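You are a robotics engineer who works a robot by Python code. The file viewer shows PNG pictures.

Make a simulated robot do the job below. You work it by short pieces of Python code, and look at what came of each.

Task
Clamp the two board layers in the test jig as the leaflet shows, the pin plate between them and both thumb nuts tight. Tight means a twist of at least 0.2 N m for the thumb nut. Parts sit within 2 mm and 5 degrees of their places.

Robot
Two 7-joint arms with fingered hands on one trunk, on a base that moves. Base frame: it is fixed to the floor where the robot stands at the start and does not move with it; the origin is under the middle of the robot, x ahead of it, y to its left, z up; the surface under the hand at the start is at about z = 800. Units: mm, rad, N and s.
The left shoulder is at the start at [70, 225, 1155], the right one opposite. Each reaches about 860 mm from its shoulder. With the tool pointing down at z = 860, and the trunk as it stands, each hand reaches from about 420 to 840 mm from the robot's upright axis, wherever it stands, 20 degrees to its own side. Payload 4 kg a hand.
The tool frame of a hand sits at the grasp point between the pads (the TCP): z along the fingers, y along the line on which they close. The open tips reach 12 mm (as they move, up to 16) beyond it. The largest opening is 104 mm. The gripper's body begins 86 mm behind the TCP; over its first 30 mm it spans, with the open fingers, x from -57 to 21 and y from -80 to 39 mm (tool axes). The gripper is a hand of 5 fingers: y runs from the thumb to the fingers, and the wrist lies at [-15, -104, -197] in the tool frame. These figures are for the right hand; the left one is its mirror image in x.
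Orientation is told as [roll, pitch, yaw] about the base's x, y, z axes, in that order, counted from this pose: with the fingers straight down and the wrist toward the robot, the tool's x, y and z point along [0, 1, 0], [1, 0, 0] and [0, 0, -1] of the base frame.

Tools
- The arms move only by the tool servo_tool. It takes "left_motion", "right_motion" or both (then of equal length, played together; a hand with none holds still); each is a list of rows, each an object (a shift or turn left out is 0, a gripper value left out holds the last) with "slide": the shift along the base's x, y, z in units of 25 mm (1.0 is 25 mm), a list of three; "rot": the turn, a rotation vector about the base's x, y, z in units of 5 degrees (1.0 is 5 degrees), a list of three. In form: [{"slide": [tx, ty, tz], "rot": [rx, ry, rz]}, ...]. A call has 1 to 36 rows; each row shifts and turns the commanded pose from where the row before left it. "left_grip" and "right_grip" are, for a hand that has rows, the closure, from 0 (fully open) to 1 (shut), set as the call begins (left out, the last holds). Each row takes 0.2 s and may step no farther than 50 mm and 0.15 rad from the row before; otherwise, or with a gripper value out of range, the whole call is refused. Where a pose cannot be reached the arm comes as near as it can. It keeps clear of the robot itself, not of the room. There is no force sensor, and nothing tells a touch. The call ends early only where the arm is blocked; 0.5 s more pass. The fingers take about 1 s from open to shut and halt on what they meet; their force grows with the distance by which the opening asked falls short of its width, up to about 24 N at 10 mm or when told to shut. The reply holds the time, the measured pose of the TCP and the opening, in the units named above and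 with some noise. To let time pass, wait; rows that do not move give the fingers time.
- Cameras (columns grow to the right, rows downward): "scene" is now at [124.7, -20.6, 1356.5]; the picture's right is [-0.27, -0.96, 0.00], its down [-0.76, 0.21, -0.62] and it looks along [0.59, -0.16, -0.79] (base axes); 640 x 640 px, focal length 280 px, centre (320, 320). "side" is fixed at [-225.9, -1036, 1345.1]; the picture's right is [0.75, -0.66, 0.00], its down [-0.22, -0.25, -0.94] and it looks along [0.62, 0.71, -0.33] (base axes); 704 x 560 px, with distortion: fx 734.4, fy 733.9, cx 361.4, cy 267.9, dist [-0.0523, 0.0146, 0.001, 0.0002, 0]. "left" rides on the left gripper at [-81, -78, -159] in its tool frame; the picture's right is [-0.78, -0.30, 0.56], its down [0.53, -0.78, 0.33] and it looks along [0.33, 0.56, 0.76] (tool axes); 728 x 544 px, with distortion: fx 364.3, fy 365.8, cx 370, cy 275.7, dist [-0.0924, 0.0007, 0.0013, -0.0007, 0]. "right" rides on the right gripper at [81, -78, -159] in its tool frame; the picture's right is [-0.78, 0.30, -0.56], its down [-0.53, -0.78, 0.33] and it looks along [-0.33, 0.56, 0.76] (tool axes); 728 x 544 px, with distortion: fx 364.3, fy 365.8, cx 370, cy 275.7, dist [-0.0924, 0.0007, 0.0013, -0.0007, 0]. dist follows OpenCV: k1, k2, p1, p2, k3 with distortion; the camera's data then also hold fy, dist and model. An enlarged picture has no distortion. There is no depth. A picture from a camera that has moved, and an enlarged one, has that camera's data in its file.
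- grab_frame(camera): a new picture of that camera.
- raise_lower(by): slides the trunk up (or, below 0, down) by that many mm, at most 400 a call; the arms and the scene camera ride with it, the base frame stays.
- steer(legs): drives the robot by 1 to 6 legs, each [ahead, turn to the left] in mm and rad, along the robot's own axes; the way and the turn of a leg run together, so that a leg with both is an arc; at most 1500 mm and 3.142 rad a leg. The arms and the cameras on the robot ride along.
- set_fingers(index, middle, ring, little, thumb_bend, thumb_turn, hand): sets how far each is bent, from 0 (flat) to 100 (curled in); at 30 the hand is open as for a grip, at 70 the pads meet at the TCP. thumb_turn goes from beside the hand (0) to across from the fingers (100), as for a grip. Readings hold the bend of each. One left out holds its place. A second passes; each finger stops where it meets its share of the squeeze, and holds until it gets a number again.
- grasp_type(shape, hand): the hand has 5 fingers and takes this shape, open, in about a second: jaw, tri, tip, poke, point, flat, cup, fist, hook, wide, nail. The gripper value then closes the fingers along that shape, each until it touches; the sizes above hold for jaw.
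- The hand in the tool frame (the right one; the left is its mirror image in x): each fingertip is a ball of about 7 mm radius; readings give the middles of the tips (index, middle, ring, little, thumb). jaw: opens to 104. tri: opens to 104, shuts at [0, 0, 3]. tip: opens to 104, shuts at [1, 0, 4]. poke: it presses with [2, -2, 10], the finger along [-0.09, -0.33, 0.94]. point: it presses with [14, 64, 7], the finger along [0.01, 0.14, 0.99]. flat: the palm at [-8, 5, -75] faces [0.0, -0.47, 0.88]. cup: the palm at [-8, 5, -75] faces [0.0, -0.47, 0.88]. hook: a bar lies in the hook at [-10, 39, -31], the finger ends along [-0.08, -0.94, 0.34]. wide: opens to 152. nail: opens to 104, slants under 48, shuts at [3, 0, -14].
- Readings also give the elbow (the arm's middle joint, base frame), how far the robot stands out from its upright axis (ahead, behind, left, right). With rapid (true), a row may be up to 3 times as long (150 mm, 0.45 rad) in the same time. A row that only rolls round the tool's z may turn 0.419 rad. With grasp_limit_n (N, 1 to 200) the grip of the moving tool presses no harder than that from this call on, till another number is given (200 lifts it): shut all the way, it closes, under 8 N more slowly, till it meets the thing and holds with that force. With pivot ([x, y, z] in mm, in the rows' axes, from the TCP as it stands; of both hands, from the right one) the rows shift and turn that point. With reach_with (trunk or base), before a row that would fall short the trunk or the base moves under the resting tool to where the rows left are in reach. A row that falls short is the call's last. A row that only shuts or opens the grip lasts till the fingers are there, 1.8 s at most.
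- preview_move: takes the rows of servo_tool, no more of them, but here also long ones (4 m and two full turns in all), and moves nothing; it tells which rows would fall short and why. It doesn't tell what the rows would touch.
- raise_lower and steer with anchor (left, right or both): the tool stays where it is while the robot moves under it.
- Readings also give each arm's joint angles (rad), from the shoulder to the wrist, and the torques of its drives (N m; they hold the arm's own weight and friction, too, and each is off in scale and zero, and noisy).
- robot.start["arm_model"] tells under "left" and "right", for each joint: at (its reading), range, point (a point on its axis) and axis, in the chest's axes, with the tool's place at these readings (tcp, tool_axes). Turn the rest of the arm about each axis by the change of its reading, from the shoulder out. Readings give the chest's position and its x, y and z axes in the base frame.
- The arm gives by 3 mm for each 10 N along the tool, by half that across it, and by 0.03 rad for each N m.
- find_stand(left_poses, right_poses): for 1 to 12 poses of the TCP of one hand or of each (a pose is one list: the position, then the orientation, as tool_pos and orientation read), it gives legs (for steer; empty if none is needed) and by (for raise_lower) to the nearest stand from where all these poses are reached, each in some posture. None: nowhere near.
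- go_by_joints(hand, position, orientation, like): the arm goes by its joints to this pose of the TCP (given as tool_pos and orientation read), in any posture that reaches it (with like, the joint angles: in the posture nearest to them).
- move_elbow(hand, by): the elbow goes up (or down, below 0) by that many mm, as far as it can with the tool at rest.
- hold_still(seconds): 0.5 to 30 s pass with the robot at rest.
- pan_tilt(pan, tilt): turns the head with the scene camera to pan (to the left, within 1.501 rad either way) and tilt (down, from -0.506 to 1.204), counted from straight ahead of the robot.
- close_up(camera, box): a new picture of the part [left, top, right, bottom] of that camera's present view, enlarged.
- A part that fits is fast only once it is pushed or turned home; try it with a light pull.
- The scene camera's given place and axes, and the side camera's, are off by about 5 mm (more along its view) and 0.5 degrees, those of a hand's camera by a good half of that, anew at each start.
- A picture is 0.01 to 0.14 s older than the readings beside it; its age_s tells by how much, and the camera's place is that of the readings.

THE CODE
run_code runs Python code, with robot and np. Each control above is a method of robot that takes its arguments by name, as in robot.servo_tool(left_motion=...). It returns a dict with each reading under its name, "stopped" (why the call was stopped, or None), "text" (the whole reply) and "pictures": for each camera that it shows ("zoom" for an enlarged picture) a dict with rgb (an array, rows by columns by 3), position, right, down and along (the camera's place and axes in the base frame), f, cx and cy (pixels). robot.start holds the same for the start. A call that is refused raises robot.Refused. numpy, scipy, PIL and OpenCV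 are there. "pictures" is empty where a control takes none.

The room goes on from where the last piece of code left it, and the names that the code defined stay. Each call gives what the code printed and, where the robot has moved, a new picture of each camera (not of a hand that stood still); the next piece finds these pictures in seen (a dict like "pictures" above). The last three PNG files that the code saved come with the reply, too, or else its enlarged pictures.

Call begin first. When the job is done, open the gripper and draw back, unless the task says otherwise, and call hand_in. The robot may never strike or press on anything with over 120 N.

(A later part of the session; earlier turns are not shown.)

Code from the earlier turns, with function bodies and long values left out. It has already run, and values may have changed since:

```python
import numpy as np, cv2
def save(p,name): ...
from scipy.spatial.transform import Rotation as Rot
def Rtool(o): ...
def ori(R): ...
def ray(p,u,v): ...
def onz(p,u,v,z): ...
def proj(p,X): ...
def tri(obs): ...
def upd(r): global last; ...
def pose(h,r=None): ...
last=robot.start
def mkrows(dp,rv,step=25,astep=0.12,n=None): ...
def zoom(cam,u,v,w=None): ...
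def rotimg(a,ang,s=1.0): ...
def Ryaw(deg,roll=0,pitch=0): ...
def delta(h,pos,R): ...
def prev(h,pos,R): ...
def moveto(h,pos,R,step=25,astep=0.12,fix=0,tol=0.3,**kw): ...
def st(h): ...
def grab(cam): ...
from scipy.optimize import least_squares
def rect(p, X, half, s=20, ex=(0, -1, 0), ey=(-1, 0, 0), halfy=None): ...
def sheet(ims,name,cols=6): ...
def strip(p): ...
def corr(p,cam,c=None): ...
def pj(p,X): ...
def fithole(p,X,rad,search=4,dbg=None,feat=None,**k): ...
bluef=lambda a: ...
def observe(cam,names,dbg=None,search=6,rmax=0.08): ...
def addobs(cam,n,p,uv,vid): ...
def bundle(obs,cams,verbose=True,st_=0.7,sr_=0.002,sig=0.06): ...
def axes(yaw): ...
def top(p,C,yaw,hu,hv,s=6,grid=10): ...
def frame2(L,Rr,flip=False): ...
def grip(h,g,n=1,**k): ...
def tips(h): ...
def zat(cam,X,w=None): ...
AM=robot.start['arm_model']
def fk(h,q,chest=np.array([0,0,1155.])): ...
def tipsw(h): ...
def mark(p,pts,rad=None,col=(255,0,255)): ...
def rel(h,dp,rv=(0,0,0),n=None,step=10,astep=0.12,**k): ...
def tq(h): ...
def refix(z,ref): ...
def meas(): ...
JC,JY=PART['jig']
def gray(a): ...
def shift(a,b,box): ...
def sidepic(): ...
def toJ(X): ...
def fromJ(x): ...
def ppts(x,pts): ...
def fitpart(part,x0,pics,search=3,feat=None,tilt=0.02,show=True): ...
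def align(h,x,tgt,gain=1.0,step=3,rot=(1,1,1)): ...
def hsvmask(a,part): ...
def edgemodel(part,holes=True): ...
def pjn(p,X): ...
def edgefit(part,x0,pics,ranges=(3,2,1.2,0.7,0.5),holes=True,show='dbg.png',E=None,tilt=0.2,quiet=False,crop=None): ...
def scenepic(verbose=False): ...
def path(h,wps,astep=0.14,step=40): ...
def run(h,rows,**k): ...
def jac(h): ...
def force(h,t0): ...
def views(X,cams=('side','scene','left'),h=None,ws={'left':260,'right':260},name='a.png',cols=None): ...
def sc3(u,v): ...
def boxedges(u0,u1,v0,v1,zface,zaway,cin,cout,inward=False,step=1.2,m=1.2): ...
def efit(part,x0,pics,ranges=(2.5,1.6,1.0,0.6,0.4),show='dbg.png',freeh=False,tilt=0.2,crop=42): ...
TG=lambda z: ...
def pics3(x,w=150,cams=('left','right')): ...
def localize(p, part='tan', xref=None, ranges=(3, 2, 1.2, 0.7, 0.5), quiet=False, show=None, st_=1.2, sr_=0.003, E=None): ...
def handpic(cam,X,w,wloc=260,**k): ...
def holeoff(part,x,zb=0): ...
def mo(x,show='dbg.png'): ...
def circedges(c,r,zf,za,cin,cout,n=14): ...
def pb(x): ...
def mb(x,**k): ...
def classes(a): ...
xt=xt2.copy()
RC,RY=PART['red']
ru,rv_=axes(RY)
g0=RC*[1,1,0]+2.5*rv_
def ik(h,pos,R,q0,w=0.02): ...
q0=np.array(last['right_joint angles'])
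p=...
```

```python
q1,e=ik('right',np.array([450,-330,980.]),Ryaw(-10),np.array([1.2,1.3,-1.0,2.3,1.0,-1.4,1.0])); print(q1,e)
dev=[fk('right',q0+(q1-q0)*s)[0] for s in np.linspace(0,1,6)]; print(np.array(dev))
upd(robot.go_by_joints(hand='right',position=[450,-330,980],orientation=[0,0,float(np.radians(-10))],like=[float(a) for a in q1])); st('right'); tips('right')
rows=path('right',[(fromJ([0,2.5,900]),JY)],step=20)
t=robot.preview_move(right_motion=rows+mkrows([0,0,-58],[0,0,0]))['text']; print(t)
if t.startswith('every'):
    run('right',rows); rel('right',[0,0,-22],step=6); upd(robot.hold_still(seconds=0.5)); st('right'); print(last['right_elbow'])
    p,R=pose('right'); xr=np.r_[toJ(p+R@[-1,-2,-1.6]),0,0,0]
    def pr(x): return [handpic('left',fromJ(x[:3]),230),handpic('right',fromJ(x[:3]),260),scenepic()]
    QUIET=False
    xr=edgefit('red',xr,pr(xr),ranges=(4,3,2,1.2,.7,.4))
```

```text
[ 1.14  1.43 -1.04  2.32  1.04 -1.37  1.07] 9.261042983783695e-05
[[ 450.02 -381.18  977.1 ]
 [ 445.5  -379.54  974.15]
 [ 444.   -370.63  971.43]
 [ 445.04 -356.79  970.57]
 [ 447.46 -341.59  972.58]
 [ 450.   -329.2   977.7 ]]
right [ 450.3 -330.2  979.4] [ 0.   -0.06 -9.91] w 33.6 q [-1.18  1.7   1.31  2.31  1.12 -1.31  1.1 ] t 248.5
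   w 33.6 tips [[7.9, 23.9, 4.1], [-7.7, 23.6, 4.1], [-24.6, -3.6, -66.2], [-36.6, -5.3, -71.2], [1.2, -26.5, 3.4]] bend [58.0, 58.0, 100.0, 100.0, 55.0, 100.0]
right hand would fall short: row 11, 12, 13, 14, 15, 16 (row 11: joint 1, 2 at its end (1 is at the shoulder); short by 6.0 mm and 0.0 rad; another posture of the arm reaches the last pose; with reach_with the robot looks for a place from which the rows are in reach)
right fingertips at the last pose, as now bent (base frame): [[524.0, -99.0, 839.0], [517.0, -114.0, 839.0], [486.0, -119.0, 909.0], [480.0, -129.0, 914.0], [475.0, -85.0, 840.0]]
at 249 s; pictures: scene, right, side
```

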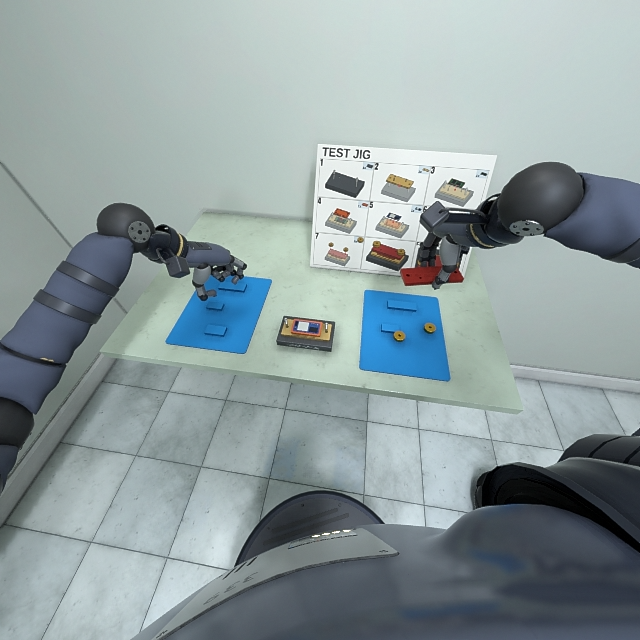

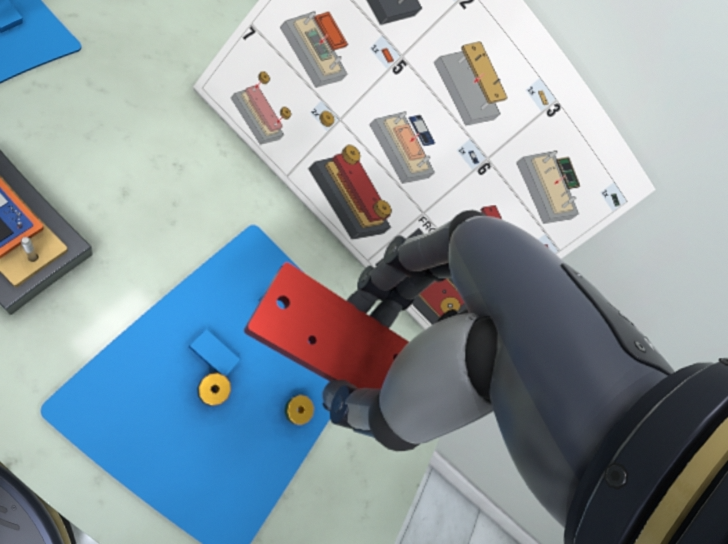

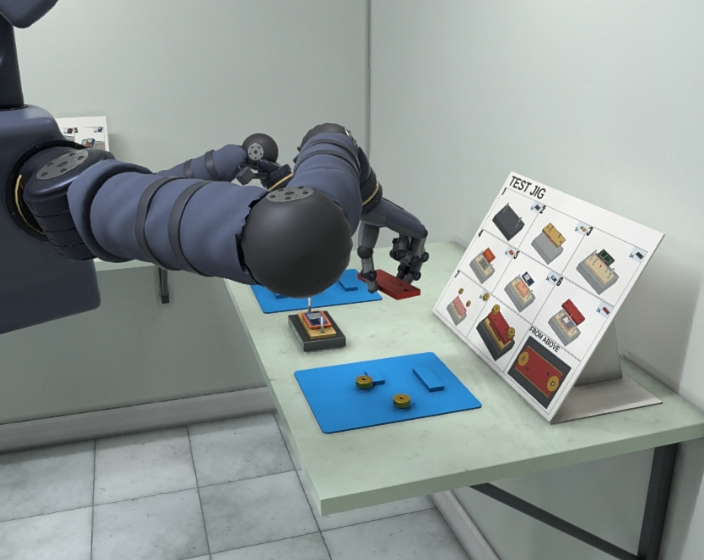

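```python
print(last['text'])
```

```text
clock: 248.5
left_tool_pos: [601.1, 61.0, 886.5]
left_orientation: [-0.005, 0.004, -1.051]
left_width: 40.1
left_shape: nail
left_bend: [64.0, 93.0, 95.0, 96.0, 44.0, 100.0]
left_fingertips: [[-0.3, 27.3, -13.1], [8.7, -5.0, -47.4], [25.0, -6.9, -55.1], [35.4, -7.3, -62.5], [-1.1, -28.5, -14.9]]
left_joint angles: [1.0, 0.415, -0.824, 1.473, 1.157, -1.326, -0.297]
left_joint torques: [18.29, 0.09, 6.02, 3.43, 0.19, 0.78, 0.1]
left_elbow: [336.8, 343.3, 980.4]
right_tool_pos: [450.3, -330.2, 979.4]
right_orientation: [0.0, -0.001, -0.173]
right_width: 33.6
right_shape: tri
right_bend: [58.0, 58.0, 100.0, 100.0, 55.0, 100.0]
right_fingertips: [[7.9, 23.9, 4.1], [-7.7, 23.6, 4.1], [-24.6, -3.6, -66.2], [-36.6, -5.3, -71.2], [1.2, -26.5, 3.4]]
right_joint angles: [-1.18, 1.7, 1.309, 2.311, 1.124, -1.309, 1.098]
right_joint torques: [7.66, 4.67, 8.99, -1.03, -0.66, 0.41, 0.13]
right_elbow: [129.4, -547.5, 1154.4]
trunk travel left (down, up): [-633.0, 307.0]
robot x, y, heading: [-0.8, 0.4, 0.0]
stands out: [668.0, 270.0, 425.0, 619.0]
chest position: [1.0, -0.0, 1138.5]
chest axes: [[1.0, 0.0, -0.0002], [0.0, 1.0, 0.0002], [0.0002, -0.0002, 1.0]]
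head pan, tilt: [-0.269, 0.908]
at 249 s; pictures: none, as the robot has not moved
```

```python
upd(robot.raise_lower(by=17,anchor='both')); print(last['chest position'],last['trunk travel left (down, up)']); st('right')
moveto('right',[450,-380,980],Ryaw(-10),step=12,astep=0.08); st('right'); print(last['right_elbow'])
upd(robot.move_elbow(hand='right',by=-80)); st('right'); print(last['right_elbow'],last['chest position']); tips('right')
rows=path('right',[(fromJ([0,2.5,900]),JY)],step=20)
t=robot.preview_move(right_motion=rows+mkrows([0,0,-58],[0,0,0]))['text']; print(t)
```

```text
[0.3, -0.6, 1153.2] [-650.0, 290.0]
right [ 449.5 -330.3  981. ] [ -0.06   0.17 -10.03] w 33.6 q [-1.17  1.7   1.24  2.32  1.08 -1.28  1.12] t 249.5
right [ 451.4 -381.2  979.5] [-0.06 -0.34 -9.91] w 31.6 q [-1.13  1.57  1.22  2.24  1.12 -1.22  0.92] t 250.9
[87.7, -554.0, 1155.6]
right [ 450.1 -381.1  977.3] [-0.11 -0.34 -9.97] w 31.4 q [-1.12  1.57  1.23  2.24  1.13 -1.23  0.92] t 253.5
[91.4, -556.6, 1148.3] [0.1, 0.3, 1144.9]
   w 31.4 tips [[9.6, 21.2, 3.3], [-8.1, 22.1, 3.5], [-24.6, -3.6, -66.2], [-36.6, -5.3, -71.2], [1.3, -28.5, 3.8]] bend [58.0, 59.0, 100.0, 100.0, 56.0, 100.0]
right hand would fall short: row 13, 14, 15, 16, 17, 18 (row 13: joint 1, 2 at its end (1 is at the shoulder); short by 9.0 mm and 0.0 rad; another posture of the arm reaches the last pose; with reach_with the robot looks for a place from which the rows are in reach)
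right fingertips at the last pose, as now bent (base frame): [[524.0, -97.0, 839.0], [517.0, -113.0, 839.0], [486.0, -117.0, 909.0], [481.0, -128.0, 914.0], [474.0, -85.0, 839.0]]
at 254 s; pictures: scene, right, side
```

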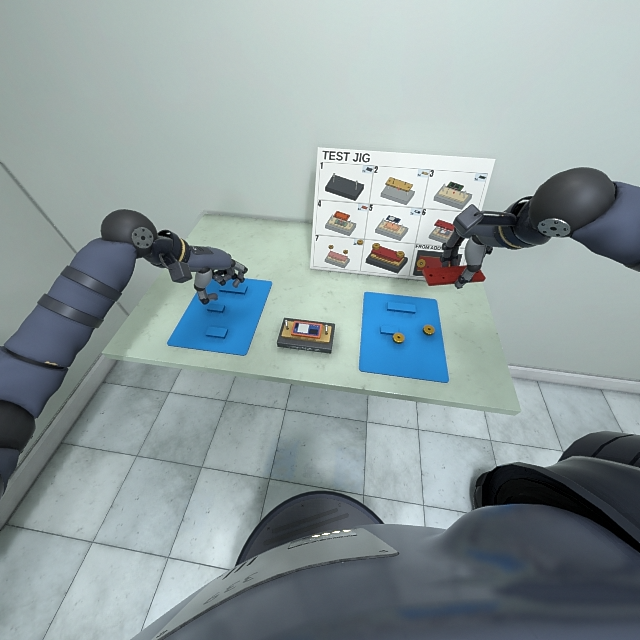

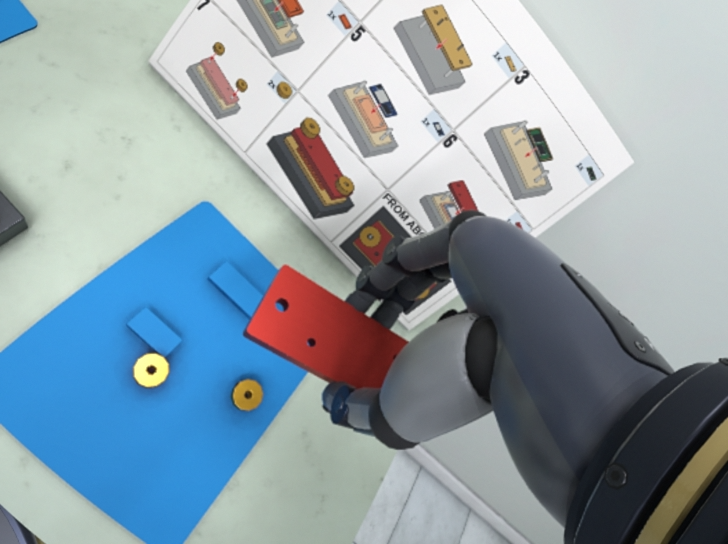

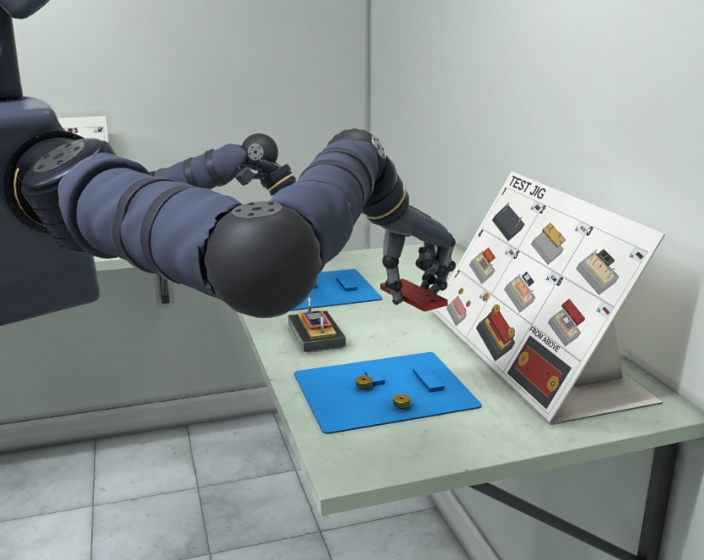

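```python
print(prev('right',[410,-425,970],Ryaw(-10)))
moveto('right',[410,-425,970],Ryaw(-10),step=10,astep=0.08); st('right'); print(last['right_elbow'],last['chest position']); tips('right')
if last['right_joint angles'][1]<1.5:
    upd(robot.move_elbow(hand='right',by=-70)); st('right'); print(last['right_elbow'],last['chest position']); tips('right')
rows=path('right',[(fromJ([0,2.5,900]),JY)],step=20)
t=robot.preview_move(right_motion=rows+mkrows([0,0,-58],[0,0,0]))['text']; print(t)
```

```text
every row is in reach
right fingertips at the last pose, as now bent (base frame): [[434.0, -418.0, 968.0], [430.0, -436.0, 968.0], [402.0, -447.0, 1038.0], [399.0, -459.0, 1043.0], [383.0, -418.0, 968.0]]
right [ 409.  -424.6  971.9] [ 0.    0.   -9.97] w 31.4 q [-0.92  1.33  1.06  2.28  1.13 -1.26  0.7 ] t 255.2
[30.0, -548.5, 1113.5] [0.0, -0.8, 1157.3]
   w 31.4 tips [[9.6, 21.2, 3.3], [-8.1, 22.1, 3.5], [-24.6, -3.6, -66.2], [-36.6, -5.3, -71.2], [1.3, -28.5, 3.8]] bend [58.0, 59.0, 100.0, 100.0, 56.0, 100.0]
right [ 409.4 -424.4  972.2] [ 0.    0.   -9.97] w 31.4 q [-0.38  1.19  0.66  2.28  1.07 -1.46  0.6 ] t 256.4
[42.1, -534.5, 1048.0] [0.6, -1.3, 1154.6]
   w 31.4 tips [[9.6, 21.2, 3.3], [-8.1, 22.1, 3.5], [-24.6, -3.6, -66.2], [-36.6, -5.3, -71.2], [1.3, -28.5, 3.8]] bend [58.0, 59.0, 100.0, 100.0, 56.0, 100.0]
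every row is in reach
right fingertips at the last pose, as now bent (base frame): [[524.0, -98.0, 838.0], [517.0, -115.0, 838.0], [487.0, -119.0, 908.0], [481.0, -130.0, 913.0], [475.0, -86.0, 838.0]]
at 256 s; pictures: scene, right, side
```

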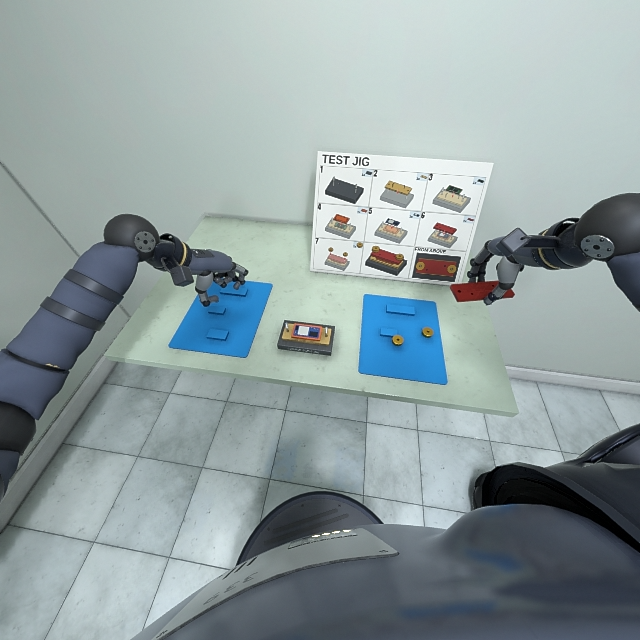

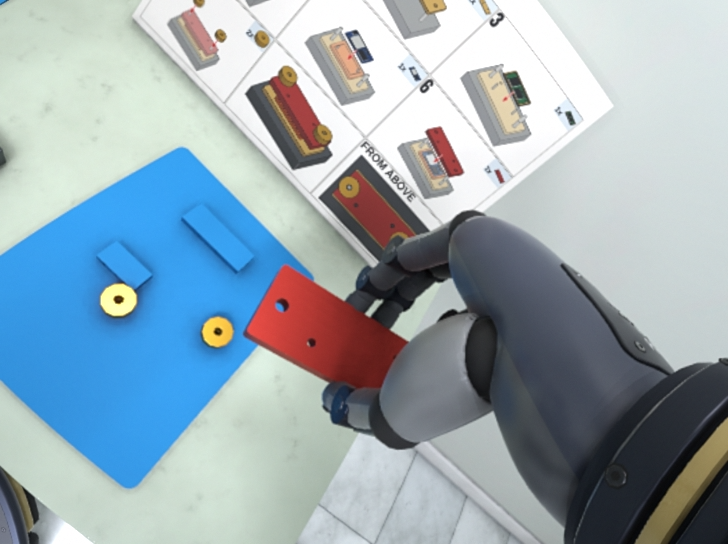

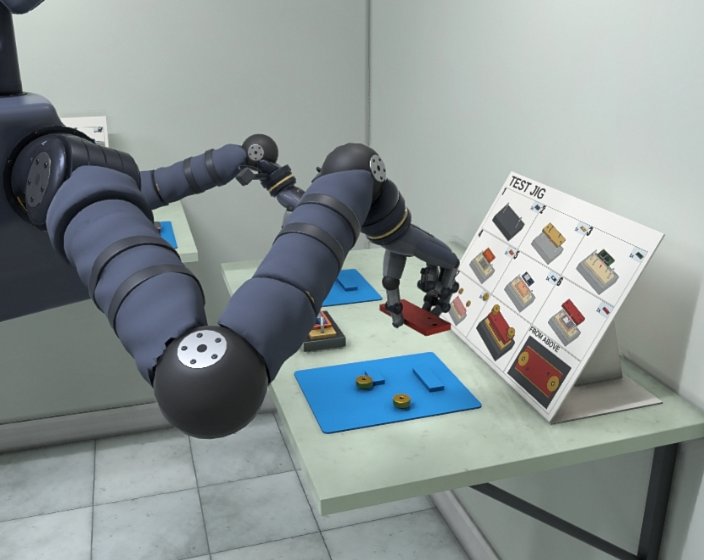

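```python
run('right',path('right',[([470,-250,940],-18),(fromJ([0,2.5,900]),JY)],step=18)); st('right'); print(last['right_elbow'])
upd(robot.move_elbow(hand='right',by=90)); st('right'); print(last['right_elbow'],last['chest position']); tips('right')
rel('right',[0,0,-22],step=6); upd(robot.hold_still(seconds=0.5)); st('right'); print(last['right_elbow'],last['chest position'])
p,R=pose('right'); xr=np.r_[toJ(p+R@[-1,-3,-1.6]),0,0,0]
def pr(x): return [handpic('left',fromJ(x[:3]),230),handpic('right',fromJ(x[:3]),260),scenepic()]
QUIET=False
xr=edgefit('red',xr,pr(xr),ranges=(4,3,2,1.2,.7,.4))
```

```text
right [500.7 -96.3 901.1] [  0.29   0.23 -23.78] w 33.5 q [ 0.97  0.45 -1.09  2.05  0.45 -2.01  1.51] t 261.3
[327.6, -352.6, 990.8]
right [500.3 -96.1 901.3] [  0.4    0.17 -23.84] w 33.5 q [ 1.29  0.53 -1.44  2.05  0.72 -1.84  1.78] t 262.4
[354.8, -375.0, 1072.8] [1.0, 0.8, 1153.1]
   w 33.5 tips [[7.8, 22.0, 4.9], [-9.5, 22.8, 4.0], [-24.6, -3.6, -66.2], [-36.6, -5.3, -71.2], [-0.3, -26.9, 2.7]] bend [58.0, 58.0, 100.0, 100.0, 55.0, 100.0]
right [500.8 -96.8 877.8] [  0.4    0.17 -23.84] w 33.5 q [ 1.25  0.53 -1.47  2.03  0.67 -1.81  1.79] t 264.1
[350.3, -375.8, 1058.5] [1.2, 0.9, 1153.0]
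  loc n 182 inl 0.95 [-1.25 -0.32  0.04] [0.02 0.11 0.09]
  loc n 99 inl 0.99 [-0.65 -1.94 -0.61] [ 0.08 -0.1   0.03]
red n [213, 108, 197] inl 0.93 pos [ -2.61   0.5  879.88] rot [-0.88  0.02 -0.35] holes [ -2.61   0.78 879.89] [ -2.61   0.22 879.87]
at 264 s; pictures: scene, right, side, dbg.png
```

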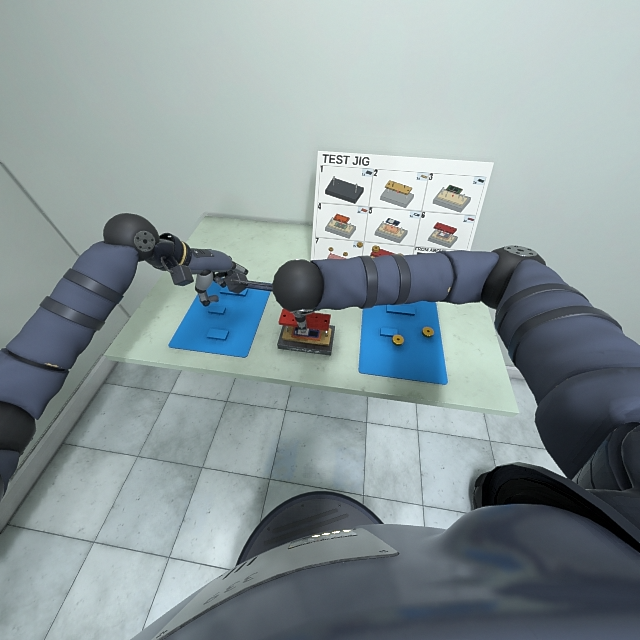

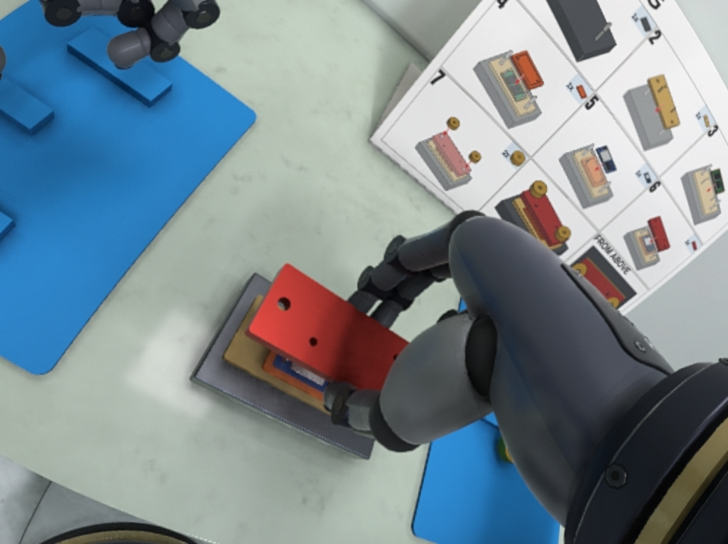

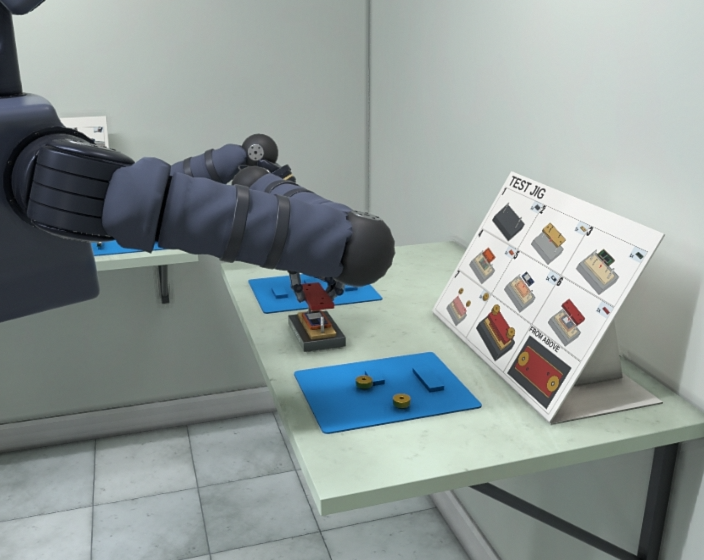

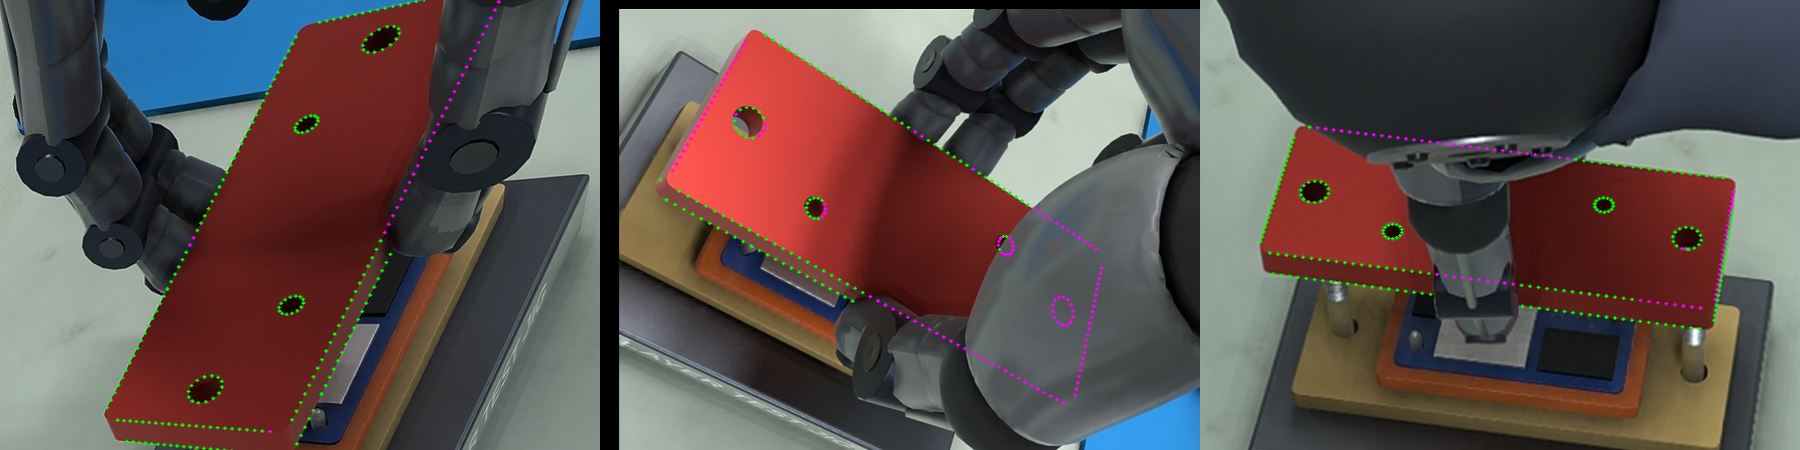

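```python
QUIET=True
TR=lambda z:np.r_[0.05,-0.2,z,0,0,np.radians(0.1)]
def roff(x): return np.array([(toJ(ppts(x,[(s*45,0,-8)])[0])-toJ(ppts(TR(0),[(s*45,0,0)])[0]))[:2] for s in(-1,1)])
def mr(x,show='dbg.png'):
    x=edgefit('red',x,[handpic('left',fromJ(x[:3]),230),scenepic(),sidepic()],ranges=(3,2,1.2,.7,.4),quiet=True,show=show)
    print('pos',x[:3],'rot',np.degrees(x[3:]),'off',roff(x).ravel()); return x
xr=mr(xr)
xr=align('right',xr,TR(871),gain=0.9,step=3); xr=mr(xr)
xr=align('right',xr,TR(867.5),gain=0.6,step=2); xr=mr(xr)
xr=align('right',xr,TR(865.5),gain=0.5,step=2,rot=(0,0.6,0.8)); xr=mr(xr)
```

```text
pos [ -2.45   0.7  879.5 ] rot [-0.91  0.16 -0.25] off [-2.52  1.04 -2.52  0.5 ]
pos [  0.39   0.36 870.88] rot [ 0.19 -0.24 -0.3 ] off [0.38 0.9  0.38 0.28]
pos [ -0.26  -0.12 867.15] rot [ 0.15 -0.29  0.22] off [-0.27  0.01 -0.28  0.19]
pos [ -0.3   -0.71 866.04] rot [ 0.03 -0.56  0.1 ] off [-0.27 -0.51 -0.28 -0.5 ]
at 267 s; pictures: scene, right, side, dbg.png
```

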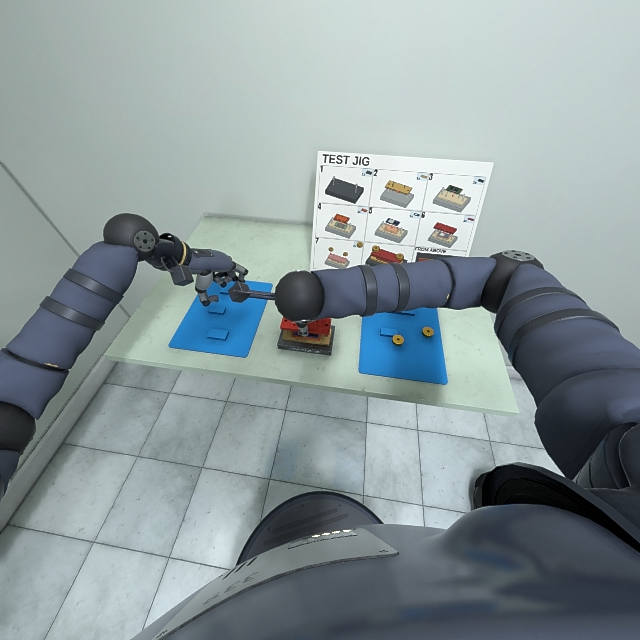

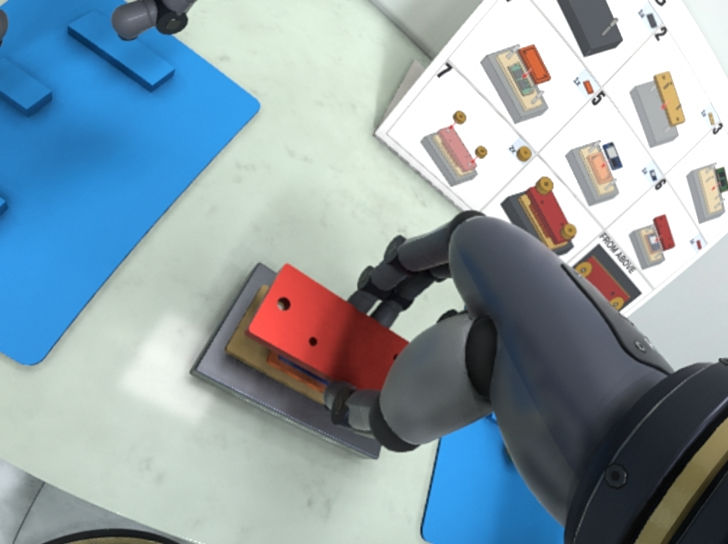

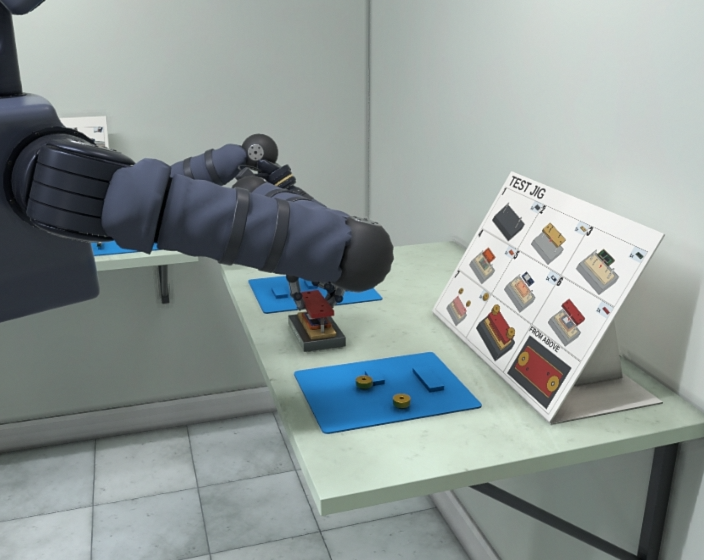

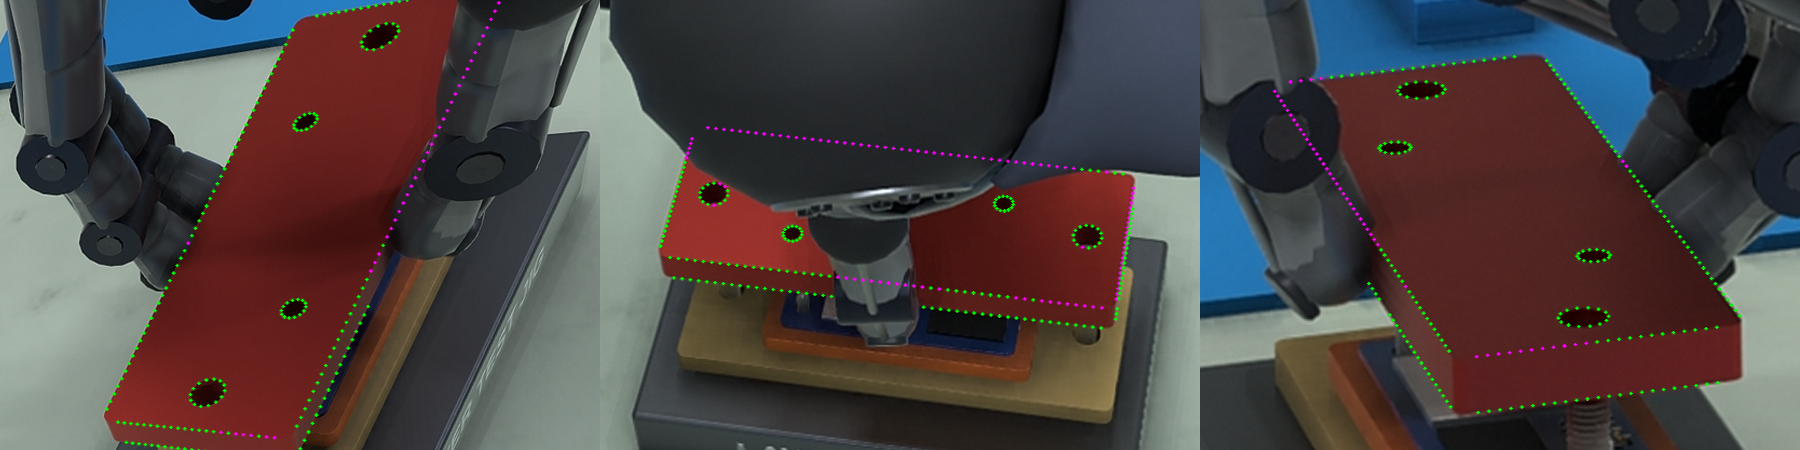

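```python
t0=tq('right')
for k in range(14):
    off=np.linalg.norm(roff(xr),axis=1).max()
    if xr[2]<859: break
    dz=1.4 if off<0.55 else 0.2
    xr=align('right',xr,TR(xr[2]-dz),gain=0.5,step=1,rot=(0,0.6,0.7)); xr=mr(xr)
    if np.abs(np.degrees(xr[3:5])).max()>2.2: break
print(force('right',t0))
```

```text
pos [ -0.29   0.32 865.88] rot [ 0.02 -0.05  0.14] off [-0.33  0.49 -0.33  0.55]
pos [  0.03  -0.43 865.19] rot [-0.01 -0.07  0.11] off [-0.01 -0.24 -0.01 -0.23]
pos [  0.65  -0.   864.6 ] rot [-0.02 -0.05  0.12] off [0.6  0.18 0.6  0.21]
pos [ -0.32   0.03 864.04] rot [ 0.01 -0.04  0.13] off [-0.36  0.21 -0.36  0.26]
pos [ -0.37  -0.71 862.34] rot [-0.01 -0.06  0.12] off [-0.41 -0.53 -0.41 -0.5 ]
pos [  0.35  -0.09 862.43] rot [ 0.09 -0.04  0.14] off [0.31 0.09 0.31 0.16]
pos [  0.34   0.2  860.55] rot [ 0.15 -0.07  0.11] off [0.3  0.42 0.3  0.43]
pos [  0.19  -0.58 859.71] rot [ 0.37 -1.18  0.03] off [ 0.32 -0.27  0.3  -0.38]
pos [ -0.31  -0.61 858.73] rot [ 0.28 -0.66  0.09] off [-0.26 -0.36 -0.27 -0.38]
[ 0.31  0.02 -0.02]
at 276 s; pictures: scene, right, side, dbg.png
```

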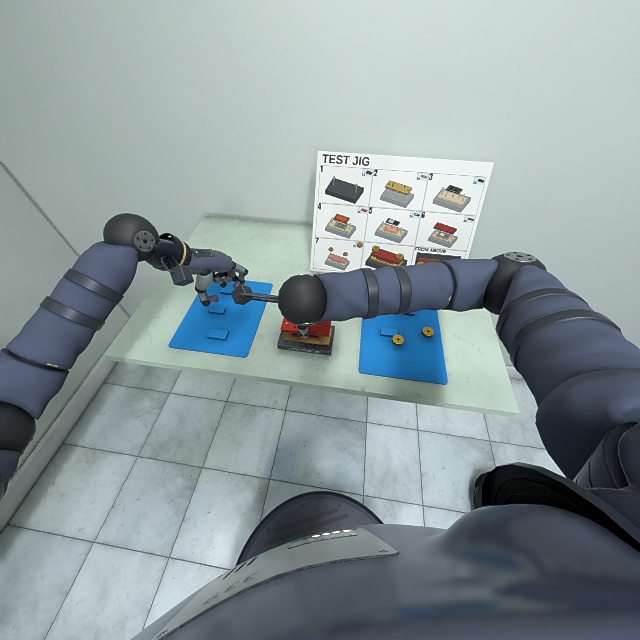

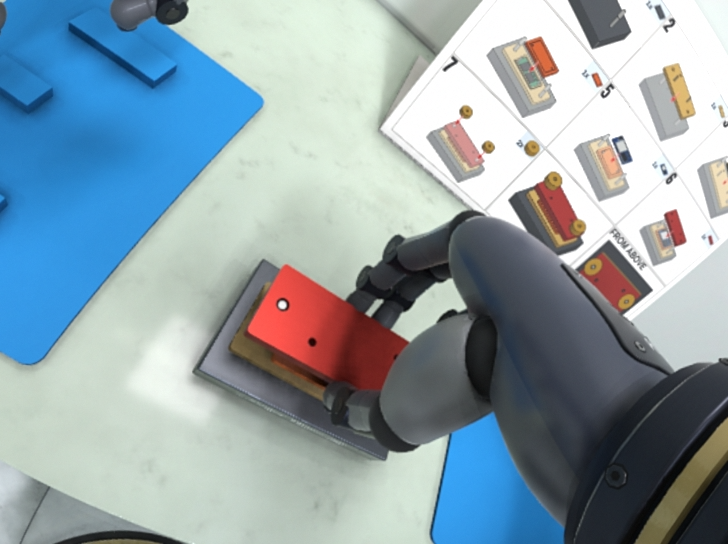

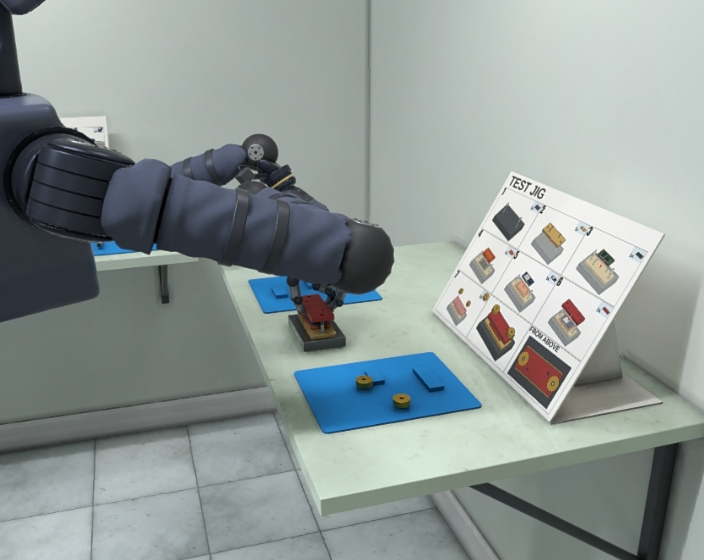

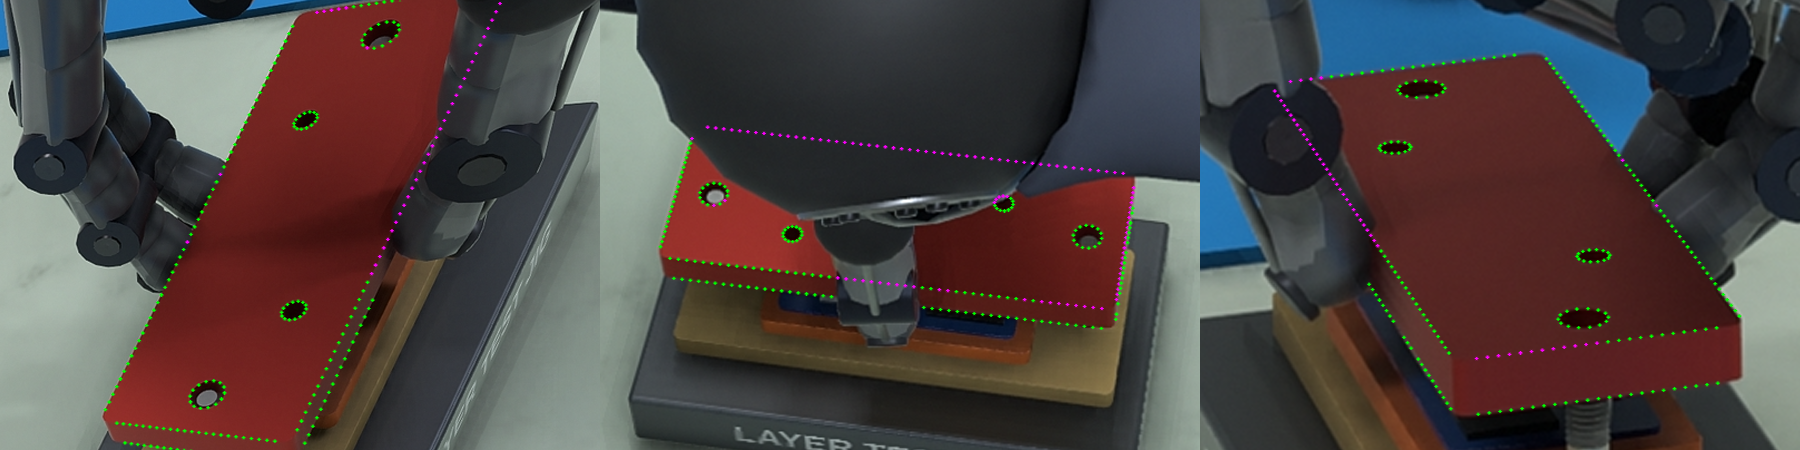

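```python
for k in range(10):
    z=max(xr[2]-2.2,844.6)
    xr=align('right',xr,TR(z),gain=0.5,step=1.1,rot=(0.3,0.6,0.5)); xr=mr(xr); f=force('right',t0); print('     F',f)
    if np.abs(np.degrees(xr[3:5])).max()>2.2 or f[2]>3 or xr[2]<845.2: break
```

```text
pos [ -0.42  -0.16 855.62] rot [ 0.32 -0.69  0.08] off [-0.37  0.1  -0.38  0.06]
     F [ 0.75 -0.1  -1.1 ]
pos [  0.24  -0.49 853.14] rot [ 0.17 -0.17  0.1 ] off [ 0.22 -0.27  0.22 -0.27]
     F [ 0.55 -0.33 -0.26]
pos [ -0.73  -0.06 850.99] rot [ 0.26 -0.08 -0.28] off [-0.77  0.48 -0.77 -0.12]
     F [ 0.18 -0.29 -0.22]
pos [ -0.55  -0.56 849.12] rot [ 0.32 -0.08 -0.41] off [-0.59  0.08 -0.59 -0.71]
     F [ 0.98 -0.21 -1.24]
pos [ -0.79  -0.02 847.41] rot [ 0.31 -0.03 -0.45] off [-0.83  0.65 -0.83 -0.21]
     F [ 1.15 -0.62 -1.82]
pos [  0.38   0.32 845.53] rot [ 0.31 -0.39 -0.  ] off [0.38 0.64 0.38 0.48]
     F [ 0.25  0.3  -0.7 ]
pos [  0.47   0.13 844.41] rot [ 0.17 -0.02 -0.11] off [0.42 0.51 0.42 0.19]
     F [ 1.74  0.15 -0.69]
at 283 s; pictures: scene, right, side, dbg.png
```

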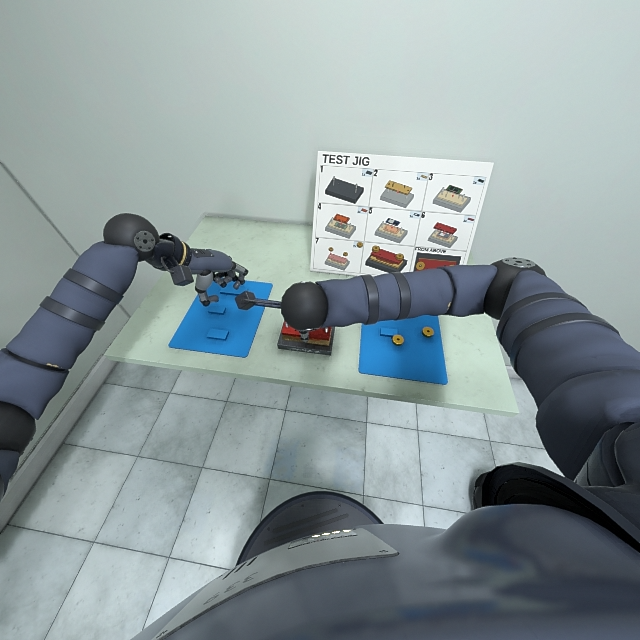

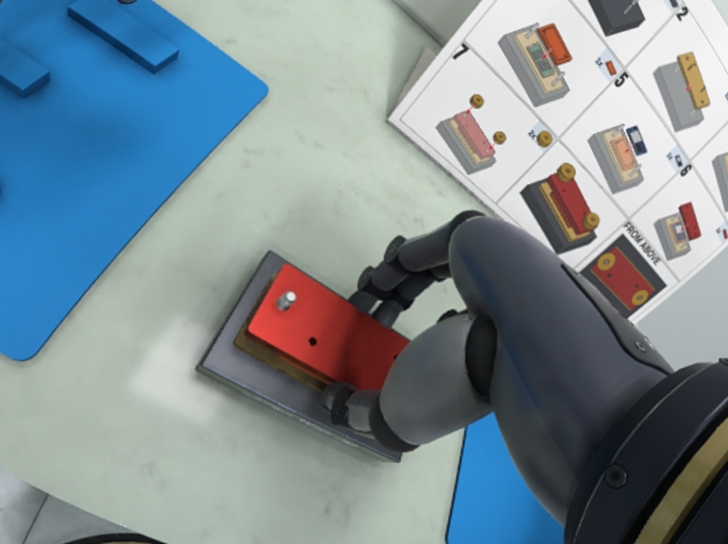

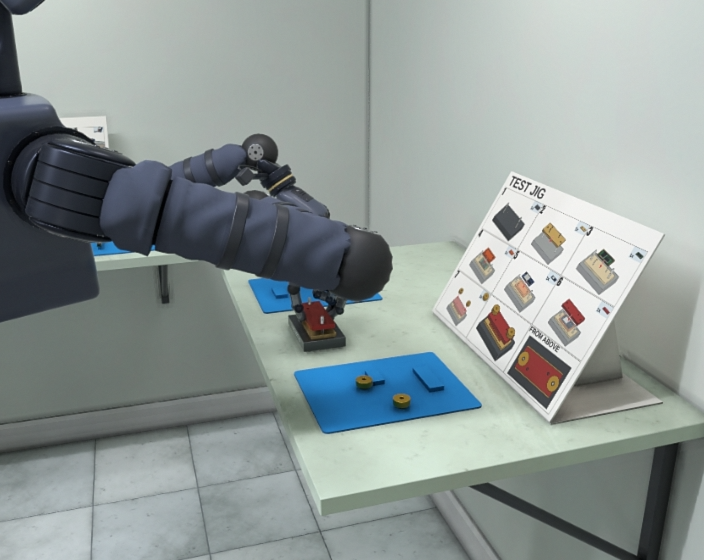

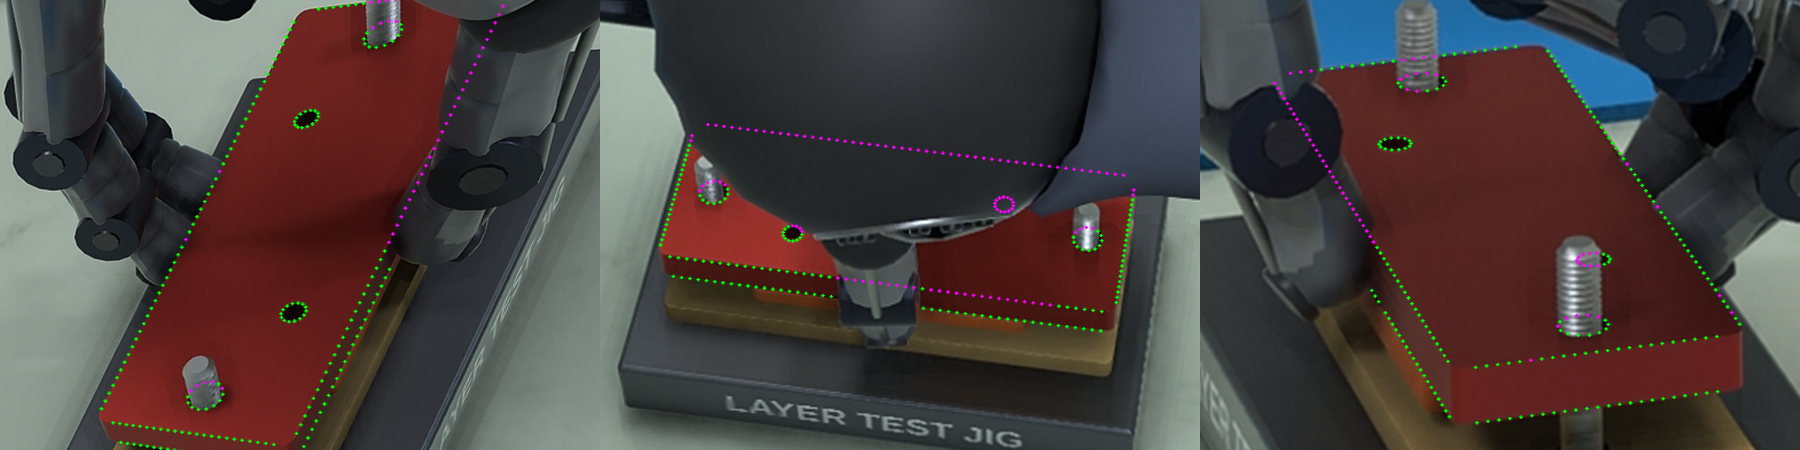

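```python
grip('right',0.45); rel('right',(0,0,12),step=4); rel('right',(0,0,45),step=12)
moveto('right',[470,-250,930],Ryaw(10)); upd(robot.hold_still(seconds=0.5)); st('right'); print(last['right_elbow'])
xt2=edgefit('tan',xt,[scenepic(),sidepic()],show=None)
xr=mr(xr)
p=zat('side',fromJ([0,0,838]),70); save(p,'b.png')
```

```text
right [ 468.5 -249.8  929. ] [-0.11 -0.23  9.97] w 57.6 q [ 1.29  1.26 -1.37  2.28  0.95 -1.16  0.94] t 289.3
[186.5, -534.8, 1124.8]
tan n [113, 158] inl 0.91 pos [  0.72  -0.13 827.1 ] rot [ 3.22  0.3  -0.03] holes [  0.72  -0.11 827.34] [  0.72  -0.14 826.87]
pos [  0.62   0.04 844.07] rot [ 0.07 -0.19  0.27] off [0.59 0.12 0.59 0.38]
at 289 s; pictures: scene, right, side, dbg.png, b.png
```

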